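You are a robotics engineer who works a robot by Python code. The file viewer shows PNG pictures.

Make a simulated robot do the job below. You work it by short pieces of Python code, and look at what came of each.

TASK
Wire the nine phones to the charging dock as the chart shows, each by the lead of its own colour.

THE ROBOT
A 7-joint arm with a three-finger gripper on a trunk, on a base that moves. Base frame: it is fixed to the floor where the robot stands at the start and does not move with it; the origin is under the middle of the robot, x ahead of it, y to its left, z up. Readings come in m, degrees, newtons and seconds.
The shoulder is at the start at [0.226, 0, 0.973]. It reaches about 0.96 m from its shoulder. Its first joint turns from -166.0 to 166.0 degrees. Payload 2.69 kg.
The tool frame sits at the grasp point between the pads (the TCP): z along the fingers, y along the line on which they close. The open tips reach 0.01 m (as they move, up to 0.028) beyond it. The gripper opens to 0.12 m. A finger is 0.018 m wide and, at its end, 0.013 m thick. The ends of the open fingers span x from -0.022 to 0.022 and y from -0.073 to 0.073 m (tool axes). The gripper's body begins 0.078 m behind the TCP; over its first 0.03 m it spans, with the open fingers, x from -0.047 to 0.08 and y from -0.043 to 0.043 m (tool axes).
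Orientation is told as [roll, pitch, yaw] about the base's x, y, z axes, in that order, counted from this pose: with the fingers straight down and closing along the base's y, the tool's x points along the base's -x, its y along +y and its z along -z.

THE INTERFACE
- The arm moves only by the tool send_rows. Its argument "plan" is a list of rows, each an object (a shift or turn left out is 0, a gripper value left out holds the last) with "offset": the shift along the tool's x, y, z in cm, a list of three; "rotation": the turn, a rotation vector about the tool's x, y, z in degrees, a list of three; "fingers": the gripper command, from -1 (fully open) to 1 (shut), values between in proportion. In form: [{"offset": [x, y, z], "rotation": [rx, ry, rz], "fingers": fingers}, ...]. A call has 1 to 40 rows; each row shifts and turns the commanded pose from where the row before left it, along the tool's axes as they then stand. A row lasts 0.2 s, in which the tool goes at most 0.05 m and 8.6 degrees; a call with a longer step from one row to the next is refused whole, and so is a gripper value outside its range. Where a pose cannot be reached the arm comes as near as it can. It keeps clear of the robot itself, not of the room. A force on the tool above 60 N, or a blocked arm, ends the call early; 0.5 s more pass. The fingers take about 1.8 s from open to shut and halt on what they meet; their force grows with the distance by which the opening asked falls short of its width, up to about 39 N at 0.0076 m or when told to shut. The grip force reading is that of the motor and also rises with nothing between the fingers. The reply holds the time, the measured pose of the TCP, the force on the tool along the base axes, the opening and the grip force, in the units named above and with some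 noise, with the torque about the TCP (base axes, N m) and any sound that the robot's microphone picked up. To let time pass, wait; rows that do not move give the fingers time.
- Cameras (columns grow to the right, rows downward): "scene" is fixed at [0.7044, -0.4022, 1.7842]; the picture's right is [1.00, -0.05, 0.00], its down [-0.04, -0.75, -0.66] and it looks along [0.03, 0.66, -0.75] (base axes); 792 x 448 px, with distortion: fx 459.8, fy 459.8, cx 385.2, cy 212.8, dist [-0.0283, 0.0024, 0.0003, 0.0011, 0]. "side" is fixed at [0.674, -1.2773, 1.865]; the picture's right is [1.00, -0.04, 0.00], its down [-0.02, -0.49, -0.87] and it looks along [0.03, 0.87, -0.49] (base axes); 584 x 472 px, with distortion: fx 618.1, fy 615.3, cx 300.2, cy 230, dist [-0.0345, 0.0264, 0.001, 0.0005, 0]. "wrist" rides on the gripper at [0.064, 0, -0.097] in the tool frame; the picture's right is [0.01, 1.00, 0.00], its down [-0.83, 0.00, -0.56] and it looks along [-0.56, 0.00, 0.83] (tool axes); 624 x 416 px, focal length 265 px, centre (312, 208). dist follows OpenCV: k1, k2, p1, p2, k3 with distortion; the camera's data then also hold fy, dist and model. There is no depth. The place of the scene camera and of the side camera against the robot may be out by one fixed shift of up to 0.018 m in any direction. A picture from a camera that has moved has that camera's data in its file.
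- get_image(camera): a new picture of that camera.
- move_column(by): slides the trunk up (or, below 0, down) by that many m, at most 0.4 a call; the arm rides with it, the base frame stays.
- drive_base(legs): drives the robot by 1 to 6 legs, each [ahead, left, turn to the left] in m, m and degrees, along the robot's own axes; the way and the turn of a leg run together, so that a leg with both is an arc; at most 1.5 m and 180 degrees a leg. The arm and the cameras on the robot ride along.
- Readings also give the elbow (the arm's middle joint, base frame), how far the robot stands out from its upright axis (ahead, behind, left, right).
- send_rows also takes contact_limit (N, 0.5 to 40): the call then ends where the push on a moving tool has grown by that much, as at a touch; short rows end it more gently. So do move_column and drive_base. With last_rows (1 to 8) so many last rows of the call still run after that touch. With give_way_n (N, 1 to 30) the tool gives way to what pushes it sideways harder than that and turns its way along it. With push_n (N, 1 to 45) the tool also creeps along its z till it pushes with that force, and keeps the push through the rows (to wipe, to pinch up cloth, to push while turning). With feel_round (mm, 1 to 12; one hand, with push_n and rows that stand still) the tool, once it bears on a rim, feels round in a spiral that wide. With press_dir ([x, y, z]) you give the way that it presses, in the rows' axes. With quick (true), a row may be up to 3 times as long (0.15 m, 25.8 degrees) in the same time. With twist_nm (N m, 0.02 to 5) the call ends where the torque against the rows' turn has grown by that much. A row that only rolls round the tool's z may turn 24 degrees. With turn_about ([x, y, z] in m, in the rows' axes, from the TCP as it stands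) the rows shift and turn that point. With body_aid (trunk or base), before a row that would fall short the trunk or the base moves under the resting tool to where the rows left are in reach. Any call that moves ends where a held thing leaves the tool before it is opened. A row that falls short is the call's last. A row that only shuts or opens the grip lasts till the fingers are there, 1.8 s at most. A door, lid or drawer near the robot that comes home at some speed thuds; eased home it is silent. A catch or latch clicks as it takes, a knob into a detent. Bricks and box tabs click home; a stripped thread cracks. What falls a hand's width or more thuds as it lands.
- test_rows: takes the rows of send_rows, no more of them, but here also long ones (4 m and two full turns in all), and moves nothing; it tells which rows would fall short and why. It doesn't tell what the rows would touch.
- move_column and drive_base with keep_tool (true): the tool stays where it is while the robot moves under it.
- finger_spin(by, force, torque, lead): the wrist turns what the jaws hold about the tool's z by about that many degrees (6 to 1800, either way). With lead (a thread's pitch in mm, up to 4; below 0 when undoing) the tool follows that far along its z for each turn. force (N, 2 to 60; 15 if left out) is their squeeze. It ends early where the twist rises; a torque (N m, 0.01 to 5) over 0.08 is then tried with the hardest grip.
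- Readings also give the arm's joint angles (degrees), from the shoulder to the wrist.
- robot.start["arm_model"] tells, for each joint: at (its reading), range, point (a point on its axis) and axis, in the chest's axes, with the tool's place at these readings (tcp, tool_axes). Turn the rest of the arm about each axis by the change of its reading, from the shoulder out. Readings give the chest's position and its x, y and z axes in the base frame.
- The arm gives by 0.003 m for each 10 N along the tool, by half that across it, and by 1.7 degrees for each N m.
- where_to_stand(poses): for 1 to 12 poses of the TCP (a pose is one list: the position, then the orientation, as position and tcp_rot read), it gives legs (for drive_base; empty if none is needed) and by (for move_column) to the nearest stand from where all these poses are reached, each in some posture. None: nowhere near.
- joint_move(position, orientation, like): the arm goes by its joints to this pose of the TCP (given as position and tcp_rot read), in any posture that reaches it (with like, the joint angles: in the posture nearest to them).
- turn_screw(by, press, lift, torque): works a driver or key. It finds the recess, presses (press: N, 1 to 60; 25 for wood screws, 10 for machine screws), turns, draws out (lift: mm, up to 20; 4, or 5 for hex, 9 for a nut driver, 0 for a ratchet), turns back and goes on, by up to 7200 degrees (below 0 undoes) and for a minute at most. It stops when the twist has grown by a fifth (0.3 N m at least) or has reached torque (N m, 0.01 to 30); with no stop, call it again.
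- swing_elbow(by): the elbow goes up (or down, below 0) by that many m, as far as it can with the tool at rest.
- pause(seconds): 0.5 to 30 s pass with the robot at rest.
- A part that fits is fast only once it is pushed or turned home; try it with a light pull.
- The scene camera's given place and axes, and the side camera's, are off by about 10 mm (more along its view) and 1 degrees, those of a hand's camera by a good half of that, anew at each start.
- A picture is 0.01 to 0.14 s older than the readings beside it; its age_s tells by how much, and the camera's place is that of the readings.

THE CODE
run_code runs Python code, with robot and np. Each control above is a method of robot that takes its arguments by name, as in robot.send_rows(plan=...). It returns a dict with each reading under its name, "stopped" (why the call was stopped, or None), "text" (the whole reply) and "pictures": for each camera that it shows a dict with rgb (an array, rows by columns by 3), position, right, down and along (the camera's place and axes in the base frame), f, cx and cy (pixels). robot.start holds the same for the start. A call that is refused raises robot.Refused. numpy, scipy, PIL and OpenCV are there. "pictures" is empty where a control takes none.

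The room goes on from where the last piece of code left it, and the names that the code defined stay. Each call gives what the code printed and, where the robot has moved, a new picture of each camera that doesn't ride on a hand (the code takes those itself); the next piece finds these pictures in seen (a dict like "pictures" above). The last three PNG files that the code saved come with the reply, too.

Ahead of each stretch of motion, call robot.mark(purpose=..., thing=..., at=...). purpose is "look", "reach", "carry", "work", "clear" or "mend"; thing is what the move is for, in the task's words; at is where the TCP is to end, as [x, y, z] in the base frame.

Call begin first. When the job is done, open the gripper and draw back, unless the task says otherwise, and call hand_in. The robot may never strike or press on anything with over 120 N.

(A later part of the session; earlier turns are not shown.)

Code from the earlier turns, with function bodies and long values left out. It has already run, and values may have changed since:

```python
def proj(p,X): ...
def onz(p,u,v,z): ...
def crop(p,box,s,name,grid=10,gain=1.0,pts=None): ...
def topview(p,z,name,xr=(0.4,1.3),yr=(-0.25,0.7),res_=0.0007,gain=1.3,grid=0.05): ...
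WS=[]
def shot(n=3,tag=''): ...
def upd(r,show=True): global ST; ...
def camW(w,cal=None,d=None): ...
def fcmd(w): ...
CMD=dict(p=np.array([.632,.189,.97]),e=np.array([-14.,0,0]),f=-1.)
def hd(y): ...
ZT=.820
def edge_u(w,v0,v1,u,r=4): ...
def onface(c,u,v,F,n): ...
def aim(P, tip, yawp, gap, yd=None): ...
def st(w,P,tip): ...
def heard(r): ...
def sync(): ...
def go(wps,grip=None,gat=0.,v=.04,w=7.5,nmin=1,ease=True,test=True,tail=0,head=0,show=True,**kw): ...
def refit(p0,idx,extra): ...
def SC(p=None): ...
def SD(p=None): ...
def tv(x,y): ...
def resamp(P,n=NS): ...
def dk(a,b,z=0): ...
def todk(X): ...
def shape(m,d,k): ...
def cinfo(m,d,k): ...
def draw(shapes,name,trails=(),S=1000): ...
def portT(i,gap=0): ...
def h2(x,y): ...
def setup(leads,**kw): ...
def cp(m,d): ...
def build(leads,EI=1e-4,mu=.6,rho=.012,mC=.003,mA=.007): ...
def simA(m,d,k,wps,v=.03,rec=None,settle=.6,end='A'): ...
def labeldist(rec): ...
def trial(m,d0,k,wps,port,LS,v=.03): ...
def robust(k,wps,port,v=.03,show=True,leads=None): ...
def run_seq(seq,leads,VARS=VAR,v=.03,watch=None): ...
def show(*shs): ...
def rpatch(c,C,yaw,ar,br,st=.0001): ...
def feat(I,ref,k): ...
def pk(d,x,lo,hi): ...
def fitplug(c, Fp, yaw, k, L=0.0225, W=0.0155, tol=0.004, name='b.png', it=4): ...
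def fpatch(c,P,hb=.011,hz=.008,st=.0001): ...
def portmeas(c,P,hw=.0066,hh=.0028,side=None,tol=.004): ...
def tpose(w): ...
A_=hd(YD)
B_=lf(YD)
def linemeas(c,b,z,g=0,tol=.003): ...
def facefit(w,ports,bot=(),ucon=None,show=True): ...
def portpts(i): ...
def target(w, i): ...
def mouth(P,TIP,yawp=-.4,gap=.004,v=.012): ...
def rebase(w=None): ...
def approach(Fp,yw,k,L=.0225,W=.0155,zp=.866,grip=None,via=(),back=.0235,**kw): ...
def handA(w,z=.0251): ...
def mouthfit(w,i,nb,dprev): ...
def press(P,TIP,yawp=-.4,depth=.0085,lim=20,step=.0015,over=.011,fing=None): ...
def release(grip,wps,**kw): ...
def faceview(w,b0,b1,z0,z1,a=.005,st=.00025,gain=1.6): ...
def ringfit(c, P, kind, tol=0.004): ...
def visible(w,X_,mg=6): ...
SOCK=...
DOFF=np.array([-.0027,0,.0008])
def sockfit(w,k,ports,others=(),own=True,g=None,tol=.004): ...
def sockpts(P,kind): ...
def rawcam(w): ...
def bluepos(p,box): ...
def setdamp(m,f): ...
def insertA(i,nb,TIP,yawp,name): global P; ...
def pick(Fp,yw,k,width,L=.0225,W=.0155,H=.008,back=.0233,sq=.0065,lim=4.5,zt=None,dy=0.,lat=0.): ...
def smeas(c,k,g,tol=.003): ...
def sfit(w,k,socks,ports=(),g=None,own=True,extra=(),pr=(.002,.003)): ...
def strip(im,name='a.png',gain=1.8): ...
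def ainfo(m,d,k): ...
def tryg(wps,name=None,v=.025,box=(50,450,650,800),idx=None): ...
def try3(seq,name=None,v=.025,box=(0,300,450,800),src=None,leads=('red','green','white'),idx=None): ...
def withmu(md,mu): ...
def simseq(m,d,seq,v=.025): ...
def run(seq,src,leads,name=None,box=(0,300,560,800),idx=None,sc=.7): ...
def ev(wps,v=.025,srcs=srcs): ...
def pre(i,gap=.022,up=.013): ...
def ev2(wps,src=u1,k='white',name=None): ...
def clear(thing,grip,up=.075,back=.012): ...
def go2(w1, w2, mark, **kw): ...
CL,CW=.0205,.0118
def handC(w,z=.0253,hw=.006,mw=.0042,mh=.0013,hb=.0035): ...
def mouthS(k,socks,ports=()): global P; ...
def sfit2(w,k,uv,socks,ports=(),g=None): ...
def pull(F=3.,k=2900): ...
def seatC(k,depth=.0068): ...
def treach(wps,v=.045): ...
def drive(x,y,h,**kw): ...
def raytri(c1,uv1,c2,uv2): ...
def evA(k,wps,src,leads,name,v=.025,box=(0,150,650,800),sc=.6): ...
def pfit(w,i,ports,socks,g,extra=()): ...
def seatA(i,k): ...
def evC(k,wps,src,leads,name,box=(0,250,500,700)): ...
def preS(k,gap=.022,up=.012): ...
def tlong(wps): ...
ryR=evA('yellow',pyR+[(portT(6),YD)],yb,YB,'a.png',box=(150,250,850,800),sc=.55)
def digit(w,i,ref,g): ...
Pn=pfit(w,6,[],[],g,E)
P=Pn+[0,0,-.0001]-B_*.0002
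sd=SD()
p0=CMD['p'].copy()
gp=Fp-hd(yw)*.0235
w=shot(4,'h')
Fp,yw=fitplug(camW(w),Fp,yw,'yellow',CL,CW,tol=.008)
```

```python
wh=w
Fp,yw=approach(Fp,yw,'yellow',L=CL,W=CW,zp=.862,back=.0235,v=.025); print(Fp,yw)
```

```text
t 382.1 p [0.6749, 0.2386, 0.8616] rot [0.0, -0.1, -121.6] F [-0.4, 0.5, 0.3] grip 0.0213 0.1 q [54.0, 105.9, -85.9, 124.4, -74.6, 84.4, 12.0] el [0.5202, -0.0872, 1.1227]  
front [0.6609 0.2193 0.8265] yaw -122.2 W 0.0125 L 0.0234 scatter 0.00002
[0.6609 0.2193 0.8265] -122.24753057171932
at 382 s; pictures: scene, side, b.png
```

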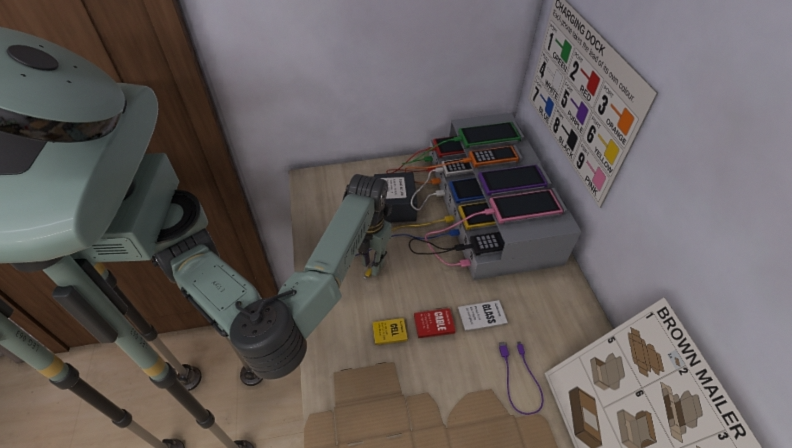

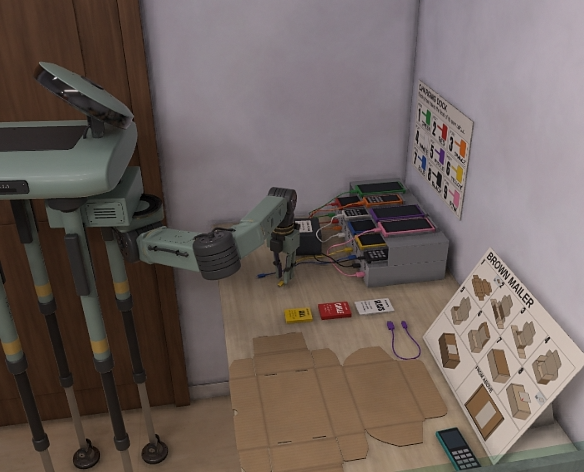

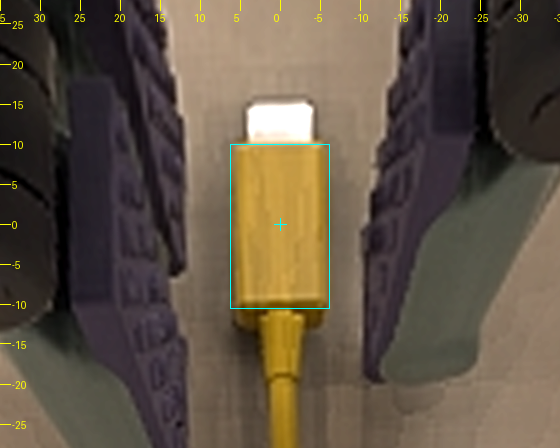

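```python
w=pick(Fp,yw,'yellow',.0118,L=CL,W=CW,H=.0065,back=.0235,sq=.007)
TIP=handC(w,.0253+w['lift']); print(TIP,w['lift'])
crop(w,(270,150,350,240),8,'a.png',gain=1.3)
```

```text
t 384.3 p [0.6711, 0.2394, 0.848] rot [0.0, 0.1, -122.1] F [-0.6, -0.6, 0.6] grip 0.0213 0.0 q [53.9, 105.2, -87.6, 125.5, -76.2, 83.2, 13.4] el [0.526, -0.0901, 1.1179] STOP stopped in row 9: the force on the tool changed by as much as was asked; the commanded pose now lies on the row's line, as far along as the tool got
front [0.6619 0.2192 0.8254] yaw -122.2 W 0.0127 L 0.0238 scatter 0.00005
front in hand [-0.0225  0.0024  0.0219] yaw -0.1
t 385.4 p [0.6715, 0.2393, 0.848] rot [0.0, 0.1, -122.1] F [0.4, -0.1, 0.2] grip 0.0116 30.8 q [53.9, 105.1, -87.6, 125.4, -76.2, 83.2, 13.3] el [0.526, -0.0901, 1.1179]  
metal 301.5 314.6 [-0.0273 -0.0002  0.024 ] w 0.0077
rear 298.4 319.7 [-0.005   0.0001  0.0223] w 0.0114
front 295.7 318.5 [-0.0198 -0.0008  0.0223] w 0.013
front v 209.4 x -0.0232 yaw -3.6
[np.float64(-0.03002495886892971), np.float64(-0.0002305228866421817), 0.0253] 0.0
at 385 s; pictures: scene, side, a.png
```

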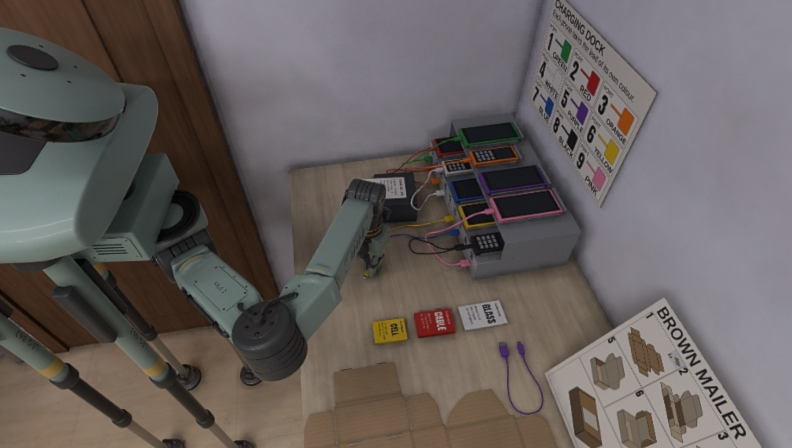

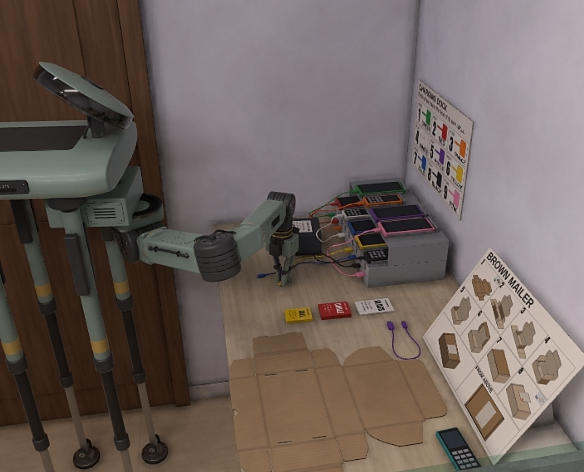

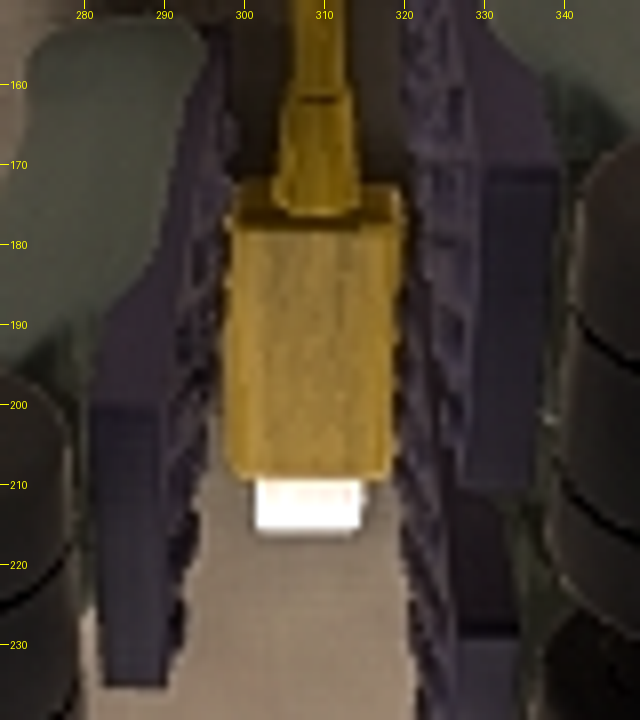

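```python
yawp=-.8
print(dk(*SOCK['yellow']),preS('yellow',.02,.012), list(ryR.keys()))
for i,(m,d) in ryR.items():
    print(i,[ (j,np.round(shape(m,d,j)[-1],3)) for j in ['blue','yellow']])
p0=WS[-1]['tp']
wps=[(p0+[0,.002,.04],-118),(np.array([.705,.268,.955]),-62),(np.array([.785,.322,.965]),-2),preS('yellow',.02,.012)]
ryC=evC('yellow',wps,ryR,['blue','yellow'],'a.png',box=(0,150,650,800))
rebase(); print(tlong(wps))
```

```text
[0.9059 0.331  0.8952] (array([0.8504, 0.3258, 0.933 ]), 7.85) [0, 1, 2, 3]
0 [('blue', array([0.604, 0.268, 0.823])), ('yellow', array([0.688, 0.221, 0.823]))]
1 [('blue', array([0.604, 0.268, 0.823])), ('yellow', array([0.669, 0.213, 0.823]))]
2 [('blue', array([0.603, 0.269, 0.823])), ('yellow', array([0.686, 0.225, 0.823]))]
3 [('blue', array([0.604, 0.268, 0.823])), ('yellow', array([0.691, 0.223, 0.823]))]
0 label 0.048 loop a -0.14 b [0.114 0.176] z [0.03 0.03 0.02 0.02 0.02 0.03 0.04 0.05 0.06 0.07] [('blue', array([0.615, 0.273, 0.823]))]
1 label 0.052 loop a -0.138 b [0.113 0.176] z [0.03 0.02 0.02 0.02 0.02 0.02 0.04 0.05 0.06 0.07] [('blue', array([0.615, 0.273, 0.823]))]
2 label 0.043 loop a -0.142 b [0.116 0.176] z [0.03 0.03 0.03 0.03 0.03 0.03 0.04 0.05 0.07 0.07] [('blue', array([0.614, 0.273, 0.823]))]
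3 label 0.045 loop a -0.141 b [0.115 0.176] z [0.03 0.03 0.03 0.02 0.02 0.03 0.04 0.05 0.06 0.07] [('blue', array([0.616, 0.272, 0.823]))]
(8, 'every row is in reach')
at 385 s; pictures: scene, side, a.png
```

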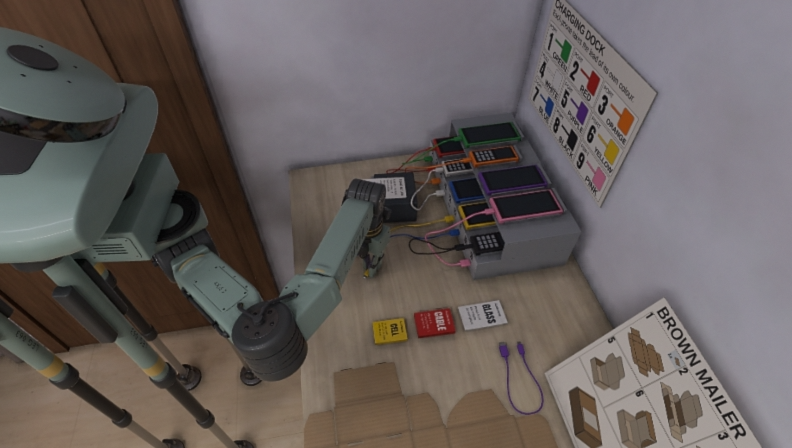

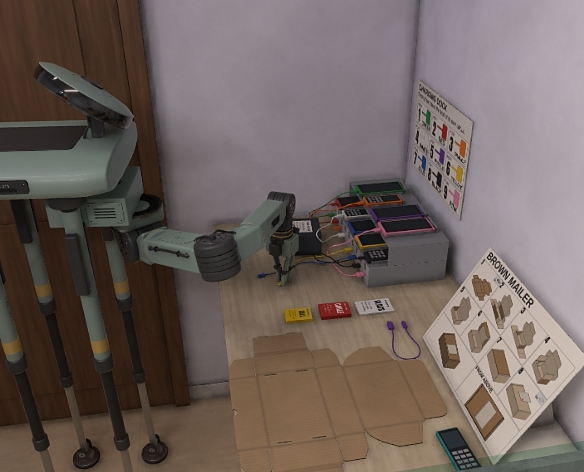

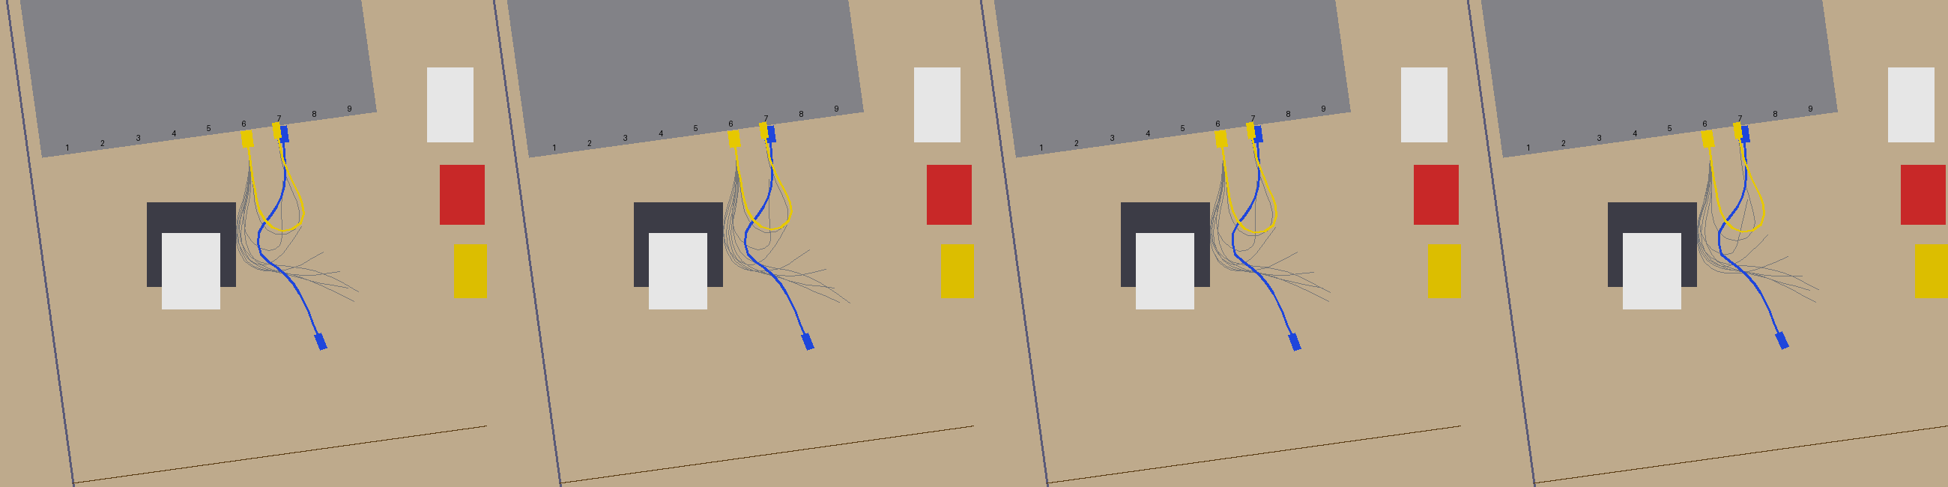

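```python
print(SOCK)
sc=SC(); sd=SD()
crop(sc,(395,185,505,275),10,'a.png',gain=1.6)
crop(sd,(300,205,410,290),10,'b.png',gain=1.6)
print([n for n in ('tri','triang','ray') if n in globals()])
```

```text
{'black': (0.004, 0.0455, 0.0757), 'yellow': (0.0036, 0.134, 0.0752), 'blue': (0.0036, 0.2235, 0.0752), 'white': (0.0043, 0.3125, 0.0754), 'red': (0.0036, 0.4022, 0.075), 'pink': (0.0616, 0.0897, 0.1396), 'purple': (0.0616, 0.179, 0.1394), 'orange': (0.062, 0.2686, 0.1396), 'green': (0.0616, 0.358, 0.1394)}
['tri', 'ray']
at 385 s; pictures: a.png, b.png
```

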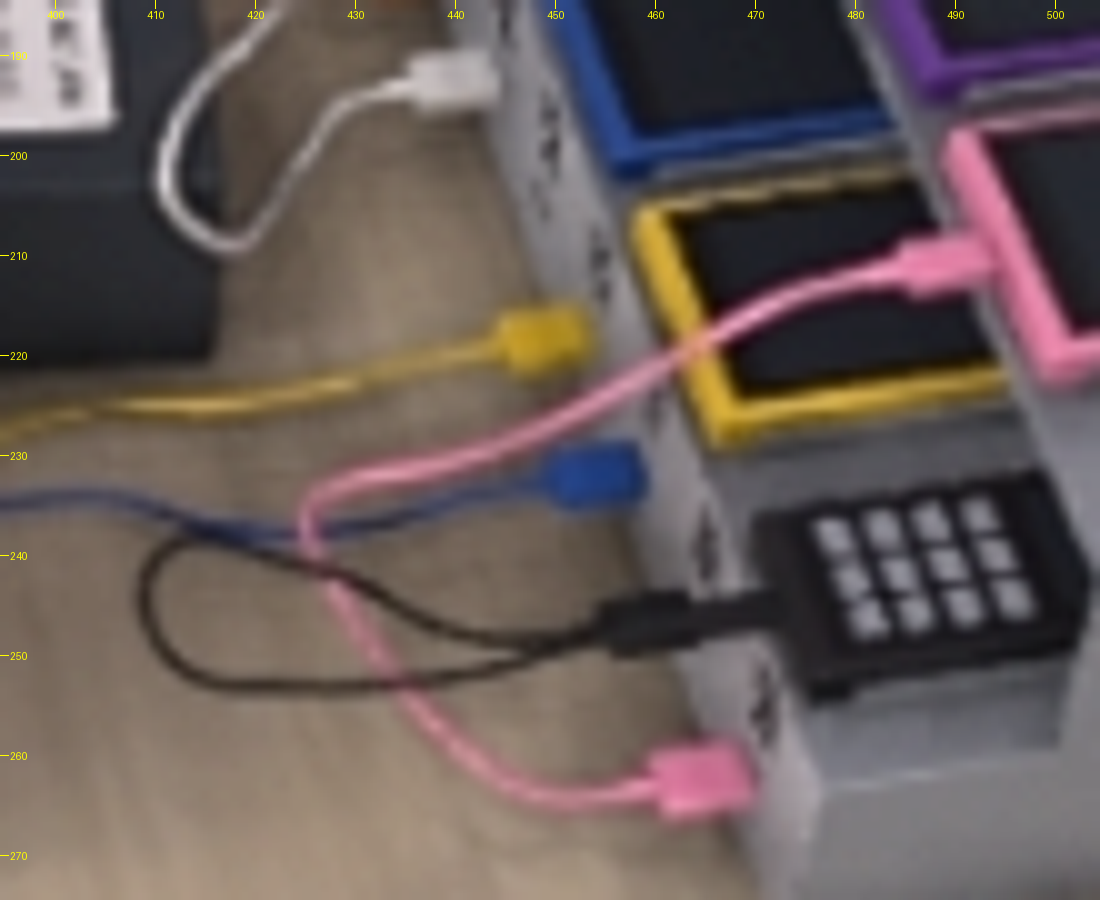

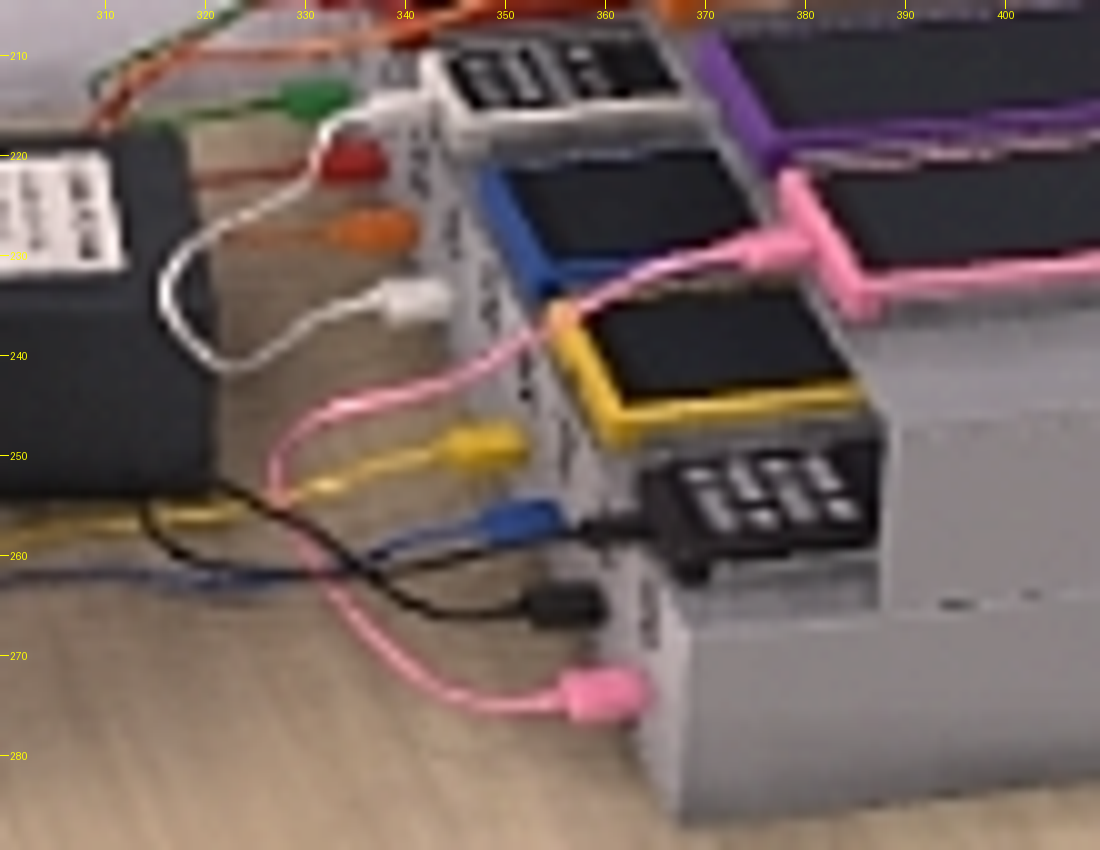

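```python
def curve3(ca,pa,cb,pb):
    # for each point of polyline pa find the point of polyline pb whose ray passes nearest
    pb=np.array(pb,float); t=np.linspace(0,len(pb)-1,400); PB_=np.c_[np.interp(t,range(len(pb)),pb[:,0]),np.interp(t,range(len(pb)),pb[:,1])]
    out=[]
    for uv in pa:
        best=None
        da=onz(ca,uv[0],uv[1],0.)-ca['position']; da/=np.linalg.norm(da)
        for q in PB_:
            db=onz(cb,q[0],q[1],0.)-cb['position']; db/=np.linalg.norm(db)
            s=np.linalg.lstsq(np.c_[da,-db],cb['position']-ca['position'],rcond=None)[0]
            X1=ca['position']+s[0]*da; X2=cb['position']+s[1]*db; e=np.linalg.norm(X1-X2)
            if best is None or e<best[0]: best=(e,(X1+X2)/2)
        out.append(best[1]); print(uv,np.round(todk(best[1]),3),round(best[1][2]-ZT,3),'err',round(best[0],4))
    return np.array(out)
pk=curve3(sc,[(484,211.5),(472,214.5),(462,220),(450,226),(440,230.5),(430,232.3),(425,236)],sd,[(374,229.5),(364,232),(355,237),(345,242.5),(334,245),(328,248),(326.8,252)])
bk=curve3(sc,[(450,249),(435,252.5),(420,253),(411,250),(408.5,244)],sd,[(356,257.5),(342,260.5),(330,262),(320,261),(315,258),(314,255)])
bk=curve3(sc,[(440,248),(430,243),(420,239.5),(413,238.5)],sd,[(351,265),(343,265.5),(336,261.5),(329,256.5),(321,253),(316,253)])
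```

```text
(484, 211.5) [0.033 0.091] 0.14 err 0.0
(472, 214.5) [0.006 0.092] 0.135 err 0.0002
(462, 220) [-0.019  0.088] 0.125 err 0.0002
(450, 226) [-0.047  0.085] 0.112 err 0.0
(440, 230.5) [-0.074  0.076] 0.112 err 0.0001
(430, 232.3) [-0.095  0.084] 0.101 err 0.0001
(425, 236) [-0.105  0.09 ] 0.082 err 0.0
(450, 249) [-0.054  0.046] 0.075 err 0.0001
(435, 252.5) [-0.091  0.043] 0.074 err 0.0001
(420, 253) [-0.126  0.046] 0.077 err 0.0001
(411, 250) [-0.147  0.052] 0.086 err 0.0
(408.5, 244) [-0.148  0.07 ] 0.087 err 0.0015
(440, 248) [-0.068  0.076] 0.044 err 0.0
(430, 243) [-0.093  0.081] 0.063 err 0.0001
(420, 239.5) [-0.118  0.084] 0.079 err 0.0
(413, 238.5) [-0.134  0.088] 0.081 err 0.0
at 385 s; pictures: none, as the robot has not moved
```

```python
m,d=ryC[0]; S=shape(m,d,'blue'); print(len(S),np.linalg.norm(np.diff(S,axis=0),axis=1).sum())
wb=[(np.array([.618,.276,.89]),-158),(np.array([.66,.33,.985]),-80),(np.array([.76,.40,1.0]),0),preS('blue',.02,.012)]
rbC=evC('blue',wb,ryC,['blue','yellow'],'a.png',box=(100,250,600,700))
for i,(m,d) in rbC.items():
    print(i,np.round([np.r_[todk(p),p[2]-ZT] for p in shape(m,d,'blue')],3).tolist())
    print(i,np.round([np.r_[todk(p),p[2]-ZT] for p in shape(m,d,'yellow')],3).tolist())
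```

```text
23 0.33800450000000004
0 label 0.022 loop a -0.131 b [0.126 0.226] z [0.03 0.02 0.02 0.01 0.   0.02 0.04 0.05 0.06 0.07] [('yellow', array([0.895, 0.33 , 0.897]))]
1 label 0.022 loop a -0.131 b [0.126 0.226] z [0.03 0.02 0.02 0.01 0.   0.02 0.04 0.05 0.06 0.07] [('yellow', array([0.895, 0.33 , 0.897]))]
2 label 0.022 loop a -0.132 b [0.126 0.226] z [0.03 0.02 0.02 0.01 0.01 0.03 0.04 0.05 0.06 0.07] [('yellow', array([0.895, 0.33 , 0.897]))]
3 label 0.022 loop a -0.131 b [0.126 0.226] z [0.03 0.02 0.02 0.01 0.   0.02 0.04 0.05 0.06 0.07] [('yellow', array([0.895, 0.33 , 0.897]))]
0 [[-0.002, 0.126, 0.026], [-0.023, 0.128, 0.027], [-0.038, 0.131, 0.026], [-0.051, 0.138, 0.025], [-0.063, 0.147, 0.023], [-0.072, 0.158, 0.021], [-0.08, 0.17, 0.017], [-0.088, 0.182, 0.013], [-0.096, 0.193, 0.009], [-0.107, 0.203, 0.005], [-0.121, 0.206, 0.005], [-0.131, 0.199, 0.013], [-0.131, 0.19, 0.024], [-0.12, 0.187, 0.033], [-0.107, 0.191, 0.039], [-0.095, 0.196, 0.045], [-0.083, 0.202, 0.051], [-0.071, 0.208, 0.058], [-0.059, 0.214, 0.064], [-0.046, 0.218, 0.069], [-0.032, 0.222, 0.073], [-0.017, 0.223, 0.075], [0.004, 0.226, 0.078]]
0 [[-0.002, 0.176, 0.026], [-0.023, 0.176, 0.027], [-0.038, 0.176, 0.027], [-0.052, 0.175, 0.027], [-0.067, 0.175, 0.026], [-0.081, 0.175, 0.025], [-0.095, 0.174, 0.024], [-0.109, 0.172, 0.023], [-0.123, 0.167, 0.021], [-0.134, 0.158, 0.02], [-0.14, 0.146, 0.021], [-0.14, 0.132, 0.023], [-0.133, 0.12, 0.028], [-0.121, 0.115, 0.034], [-0.109, 0.114, 0.04], [-0.096, 0.117, 0.046], [-0.084, 0.121, 0.052], [-0.071, 0.125, 0.058], [-0.058, 0.129, 0.064], [-0.045, 0.132, 0.069], [-0.032, 0.134, 0.073], [-0.017, 0.134, 0.075], [0.004, 0.134, 0.079]]
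1 [[-0.002, 0.126, 0.026], [-0.023, 0.128, 0.027], [-0.038, 0.131, 0.026], [-0.051, 0.138, 0.025], [-0.062, 0.147, 0.023], [-0.072, 0.158, 0.021], [-0.08, 0.17, 0.017], [-0.088, 0.182, 0.013], [-0.096, 0.193, 0.008], [-0.107, 0.203, 0.004], [-0.121, 0.206, 0.004], [-0.131, 0.199, 0.012], [-0.131, 0.19, 0.024], [-0.12, 0.188, 0.033], [-0.107, 0.191, 0.039], [-0.095, 0.196, 0.045], [-0.083, 0.202, 0.051], [-0.071, 0.208, 0.057], [-0.059, 0.214, 0.064], [-0.046, 0.218, 0.069], [-0.032, 0.222, 0.073], [-0.017, 0.223, 0.075], [0.004, 0.226, 0.078]]
1 [[-0.001, 0.176, 0.026], [-0.023, 0.176, 0.027], [-0.038, 0.176, 0.027], [-0.052, 0.175, 0.026], [-0.067, 0.175, 0.025], [-0.081, 0.174, 0.023], [-0.095, 0.173, 0.021], [-0.109, 0.171, 0.019], [-0.122, 0.166, 0.017], [-0.133, 0.157, 0.015], [-0.139, 0.143, 0.015], [-0.138, 0.13, 0.018], [-0.131, 0.118, 0.023], [-0.119, 0.113, 0.03], [-0.107, 0.113, 0.037], [-0.094, 0.117, 0.044], [-0.083, 0.121, 0.05], [-0.071, 0.125, 0.057], [-0.058, 0.129, 0.063], [-0.045, 0.132, 0.069], [-0.032, 0.134, 0.073], [-0.017, 0.134, 0.075], [0.004, 0.134, 0.078]]
2 [[-0.002, 0.126, 0.026], [-0.023, 0.128, 0.027], [-0.038, 0.131, 0.027], [-0.051, 0.138, 0.026], [-0.063, 0.147, 0.024], [-0.072, 0.158, 0.021], [-0.081, 0.17, 0.018], [-0.088, 0.182, 0.015], [-0.096, 0.193, 0.01], [-0.107, 0.203, 0.007], [-0.121, 0.206, 0.007], [-0.131, 0.199, 0.015], [-0.132, 0.19, 0.026], [-0.121, 0.187, 0.035], [-0.108, 0.191, 0.041], [-0.095, 0.196, 0.047], [-0.083, 0.202, 0.053], [-0.071, 0.208, 0.059], [-0.059, 0.214, 0.065], [-0.046, 0.219, 0.07], [-0.032, 0.222, 0.074], [-0.017, 0.223, 0.075], [0.004, 0.226, 0.077]]
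2 [[-0.002, 0.176, 0.026], [-0.023, 0.176, 0.027], [-0.038, 0.176, 0.027], [-0.052, 0.175, 0.027], [-0.067, 0.175, 0.028], [-0.081, 0.175, 0.028], [-0.095, 0.175, 0.027], [-0.11, 0.173, 0.027], [-0.123, 0.169, 0.027], [-0.135, 0.161, 0.027], [-0.142, 0.149, 0.028], [-0.142, 0.135, 0.03], [-0.136, 0.123, 0.034], [-0.124, 0.117, 0.039], [-0.111, 0.116, 0.045], [-0.098, 0.118, 0.05], [-0.085, 0.122, 0.055], [-0.072, 0.126, 0.06], [-0.059, 0.129, 0.065], [-0.045, 0.132, 0.069], [-0.032, 0.134, 0.073], [-0.017, 0.134, 0.075], [0.004, 0.134, 0.078]]
3 [[-0.002, 0.126, 0.026], [-0.023, 0.128, 0.027], [-0.038, 0.131, 0.026], [-0.051, 0.138, 0.025], [-0.062, 0.147, 0.023], [-0.072, 0.158, 0.021], [-0.08, 0.17, 0.017], [-0.088, 0.182, 0.013], [-0.096, 0.193, 0.009], [-0.107, 0.203, 0.005], [-0.121, 0.206, 0.005], [-0.131, 0.199, 0.013], [-0.131, 0.189, 0.024], [-0.12, 0.187, 0.033], [-0.107, 0.191, 0.039], [-0.095, 0.196, 0.045], [-0.083, 0.202, 0.051], [-0.071, 0.208, 0.057], [-0.059, 0.213, 0.063], [-0.046, 0.218, 0.069], [-0.032, 0.222, 0.073], [-0.017, 0.223, 0.075], [0.004, 0.226, 0.078]]
3 [[-0.002, 0.176, 0.026], [-0.023, 0.176, 0.027], [-0.038, 0.176, 0.027], [-0.052, 0.175, 0.027], [-0.067, 0.175, 0.027], [-0.081, 0.175, 0.027], [-0.095, 0.174, 0.026], [-0.11, 0.173, 0.025], [-0.123, 0.168, 0.025], [-0.135, 0.16, 0.024], [-0.141, 0.147, 0.025], [-0.141, 0.133, 0.027], [-0.135, 0.121, 0.031], [-0.123, 0.115, 0.036], [-0.11, 0.115, 0.042], [-0.097, 0.117, 0.047], [-0.084, 0.121, 0.053], [-0.071, 0.125, 0.058], [-0.058, 0.129, 0.063], [-0.045, 0.132, 0.068], [-0.031, 0.134, 0.072], [-0.017, 0.134, 0.075], [0.004, 0.135, 0.079]]
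at 385 s; pictures: a.png
```

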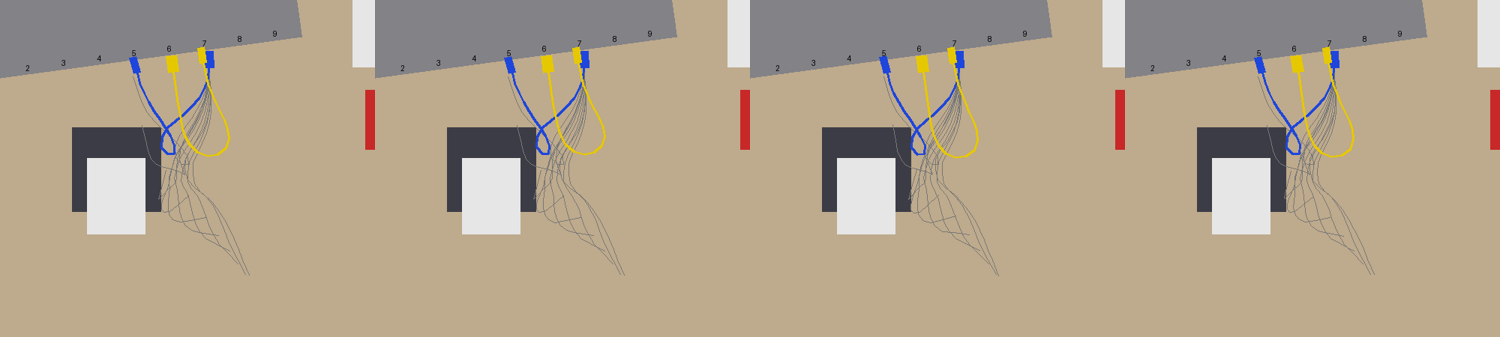

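```python
robot.mark(purpose='carry',thing='yellow small plug to the yellow phone',at=[float(x) for x in dk(*SOCK['yellow'])-A_*.023+[0,0,.025]])
r=go(wps,v=.03)
w=shot(4,'preS')
crop(w,(0,0,624,416),2,'b.png',grid=50,gain=1.3)
print(handC(w,.0253))
P=sfit(w,'yellow',[],[],g=DOFF+B_*.001); print(P-dk(*SOCK['yellow']),st(w,P,TIP))
crop(w,(270,160,350,270),8,'a.png',gain=1.5,pts=[proj(camW(w),x) for x in sockpts(dk(*SOCK['yellow']),'c')])
```

```text
t 390.2 p [0.852, 0.3238, 0.9353] rot [0.1, 0.0, 7.6] F [0.1, 0.4, -0.8] grip 0.0116 31.0 q [25.3, 102.7, -83.0, 78.6, -78.8, 99.2, -132.4] el [0.6203, 0.0516, 1.1078]  
metal 300.3 312.8 [-0.0273 -0.0011  0.024 ] w 0.0074
rear 298.6 319.5 [-0.005   0.0001  0.0223] w 0.0113
front 295.6 318.5 [-0.0198 -0.0008  0.0223] w 0.013
front v 208.8 x -0.0228 yaw -3.6
[np.float64(-0.029634437432321026), np.float64(-0.0011107908030530591), 0.0253]
Traceback (most recent call last):
  File "code199", line 6, in <module>
    P=sfit(w,'yellow',[],[],g=DOFF+B_*.001); print(P-dk(*SOCK['yellow']),st(w,P,TIP))
  File "code96", line 11, in sfit
    Pp,s=smeas(c,j,g); ob.append((dk(*SOCK[j]),proj(c,Pp),(.25 if j==k else .6 if j in('black','white','orange') else .4))); print(j,np.round(proj(c,Pp),1),s)
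         ~~~~~^^^^^^^
  File "code96", line 5, in smeas
    Pp,wd,ht=portmeas(c,X,hw=.0048,hh=.0017,tol=tol); return Pp,(round(wd,4),round(ht,4))
             ~~~~~~~~^^^^^^^^^^^^^^^^^^^^^^^^^^^^^^^
  File "code48", line 11, in portmeas
    g=gaussian_filter1d(G[:,np.abs(b-(0 if side is None else side*hw*.3))<hw*.5].mean(1),2,order=1); z0=pk(-g,z,-hh-t,-hh+t); z1=pk(g,z,hh-t,hh+t); zc=(z0+z1)/2
                                                                                                        ~~^^^^^^^^^^^^^^^^^^
TypeError: 'numpy.ndarray' object is not callable
at 390 s; pictures: scene, side, b.png
```

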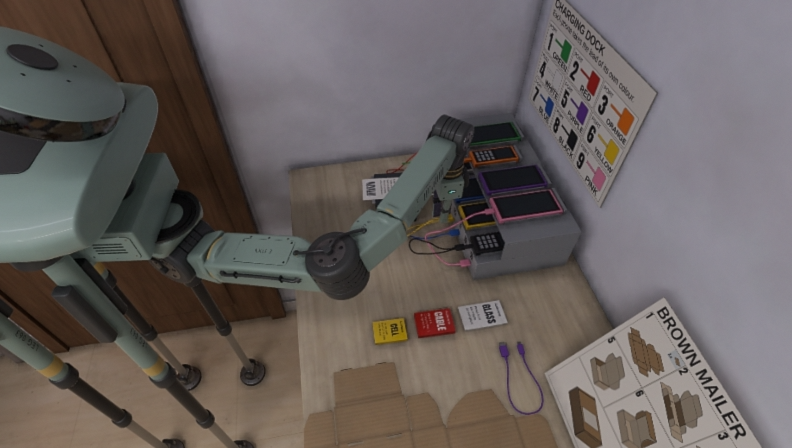

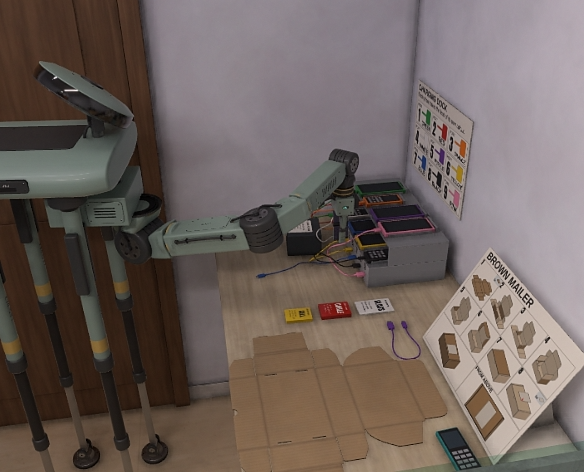

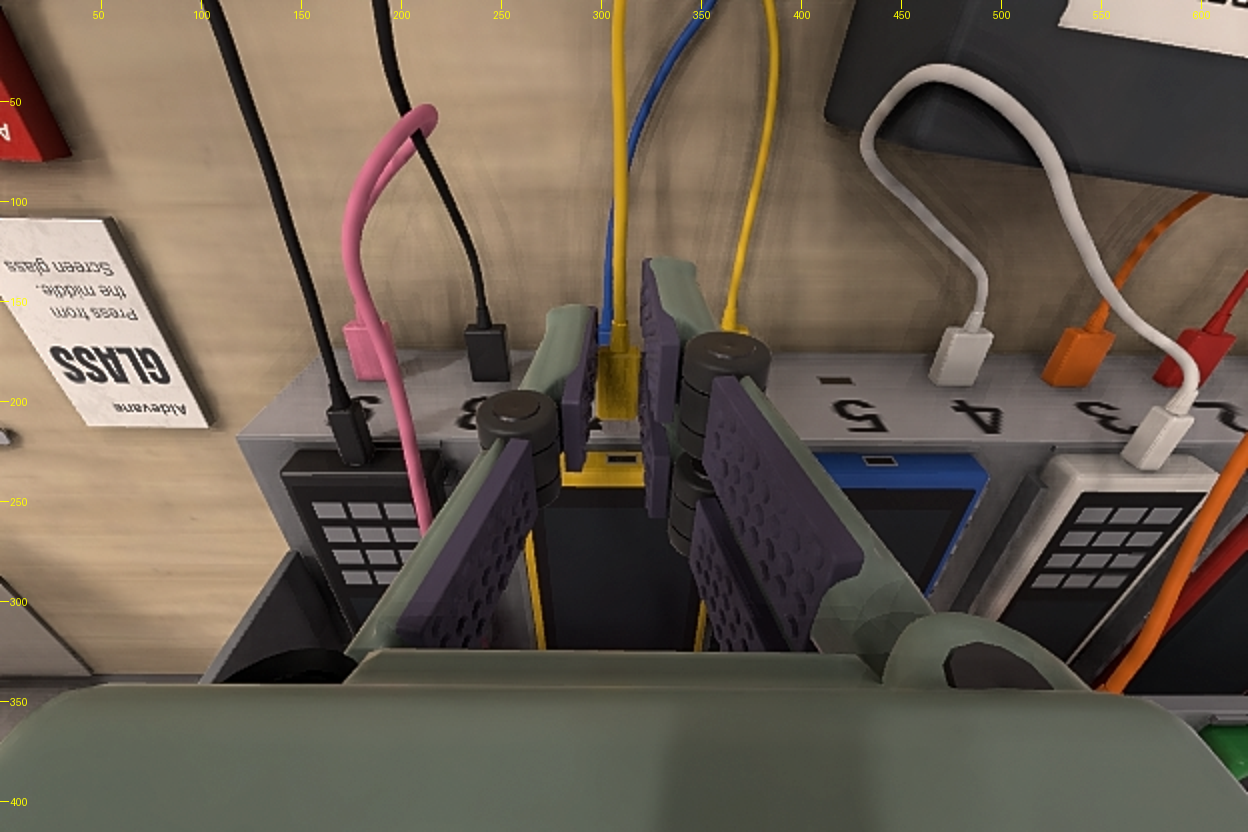

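```python
import linecache,re
def pk(d,x,lo,hi):
    m=(x>lo)&(x<hi); dd=np.where(m,d,-9); i=dd.argmax(); j0=i;j1=i
    while j0>0 and d[j0-1]>.5*d[i]: j0-=1
    while j1<len(d)-1 and d[j1+1]>.5*d[i]: j1+=1
    ww=d[j0:j1+1]-.5*d[i]; return (ww*x[j0:j1+1]).sum()/ww.sum()
P=sfit(w,'yellow',['blue'],[5],g=DOFF+B_*.001); print(P-dk(*SOCK['yellow']),st(w,P,TIP))
crop(w,(270,160,350,250),9,'a.png',gain=1.8,pts=[proj(camW(w),x) for x in sockpts(dk(*SOCK['yellow']),'c')])
```

```text
blue [439.4 230. ] (np.float64(0.009), np.float64(0.0031))
yellow [310.5 229. ] (np.float64(0.0095), np.float64(0.0034))
d [ 0.0016 -0.0012 -0.0006  0.0009 -0.0002 -0.0008] res [-0.   0.3  0.2  0.1 -0.1 -0.3] sock [0.0036 0.134 ] 0.075283037260238
[-0.0017  0.0012  0.0007] (array([-21.61,  -1.76,  13.84]), array([ 7.64,  0.04, -0.09]))
at 390 s; pictures: a.png
```

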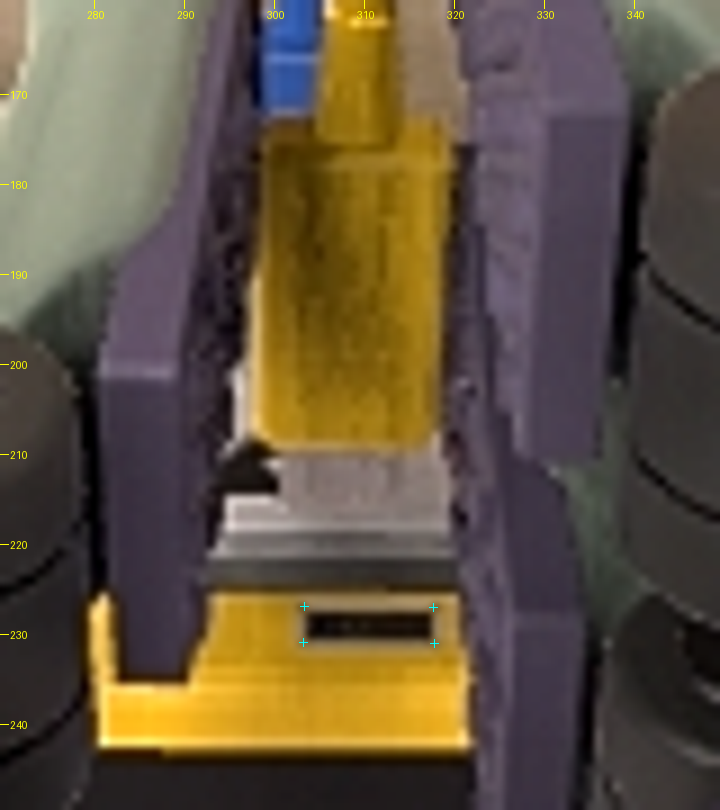

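```python
TIP=[-.0300,-.0003,.0253]; yawp=-1.2
w=mouthS('yellow',['blue'],[5])
```

```text
t 391.3 p [0.8676, 0.3278, 0.9222] rot [0.2, -0.4, 9.1] F [-0.5, 1.3, -0.9] grip 0.0116 30.4 q [23.4, 101.5, -84.3, 75.2, -80.3, 98.1, -135.8] el [0.6281, 0.0622, 1.0993]  
tip-port (array([-4.67,  0.3 ,  0.9 ]), array([ 9.09, -0.3 ,  0.12]))
blue [449.6 225.1] (np.float64(0.0092), np.float64(0.0029))
yellow [306.1 219.9] (np.float64(0.0092), np.float64(0.0071))
d [ 0.0017 -0.0006 -0.0003 -0.0029  0.0009  0.004 ] res [ 0.1 -0.8 -0.3 -0.7  0.1  0.9] sock [0.0036 0.134 ] 0.07496184560067998
[-0.     -0.0007 -0.0006] (array([-4.55,  0.98,  1.48]), array([ 9.09, -0.3 ,  0.12]))
at 391 s; pictures: scene, side, a.png
```

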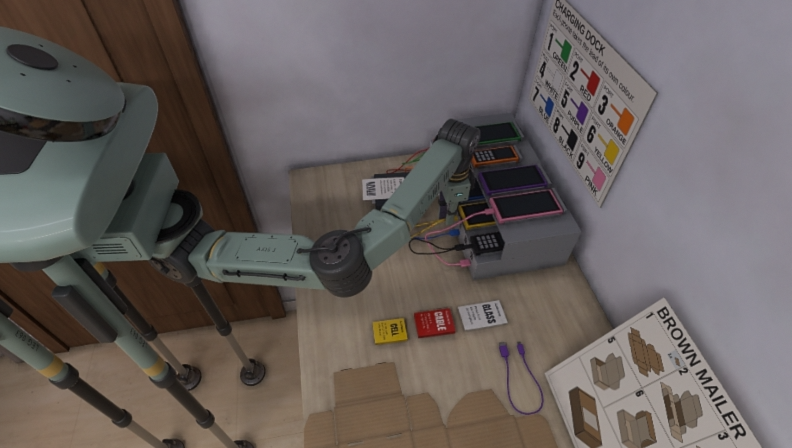

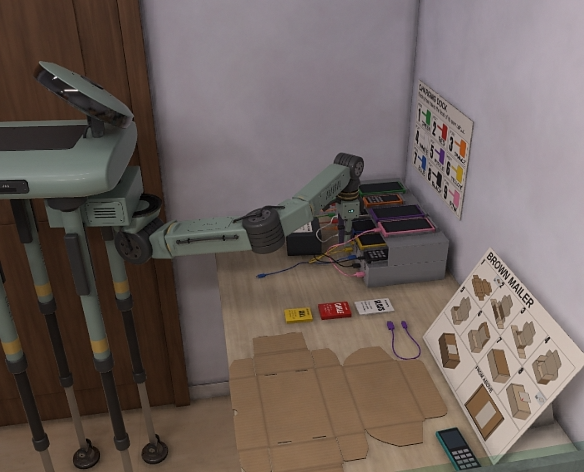

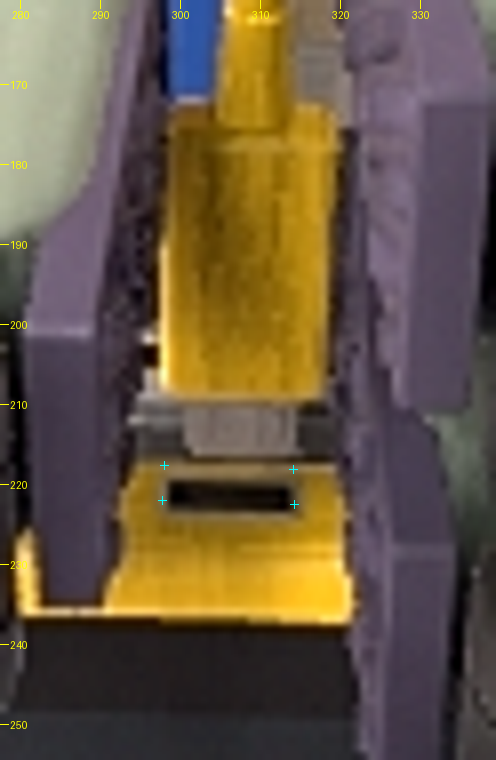

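```python
Pold=P.copy()
P=sfit2(w,'yellow',(306.2,221.5),['blue'],[5],g=P-dk(*SOCK['yellow'])); TIP=[-.0300,-.0005,.0253]; print(P-Pold,st(w,P,TIP))
```

```text
blue [449.6 225.1] (np.float64(0.0092), np.float64(0.0029))
d [ 0.001  -0.0007 -0.0009  0.0007 -0.     -0.0013] res [ 0.  -0.3 -0.2  0.1  0.1  0.4] sock [0.0036 0.134 ] 0.07520000000000004
[0.0006 0.0002 0.0007] (array([-5.2 ,  0.69,  0.74]), array([ 9.09, -0.3 ,  0.12]))
at 391 s; pictures: none, as the robot has not moved
```

```python
r=seatC('yellow')
```

```text
t 394.4 p [0.8805, 0.3288, 0.9231] rot [0.0, 0.7, 9.1] F [-5.1, -0.1, 3.2] grip 0.0116 30.6 q [20.9, 101.4, -85.0, 70.0, -80.4, 99.1, -138.5] el [0.6281, 0.0767, 1.0988] STOP stopped in row 13: the force on the tool changed by as much as was asked; the commanded pose now lies on the row's line, as far along as the tool got
['heard: snap'] [-0.01, 0.03, -0.03]
tip-port (array([ 5.95,  1.66, -0.71]), array([ 9.15,  0.7 , -0.06]))
t 395.6 p [0.8801, 0.3286, 0.9226] rot [0.4, -0.4, 9.2] F [2.3, 0.4, 3.5] grip 0.0116 30.6 q [21.8, 101.4, -84.7, 71.6, -80.7, 98.1, -137.9] el [0.6303, 0.0701, 1.0972]  
pull 2.1
(array([ 7.  ,  1.83, -0.73]), array([ 9.14, -0.33,  0.41]))
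at 396 s; pictures: scene, side, a.png
```

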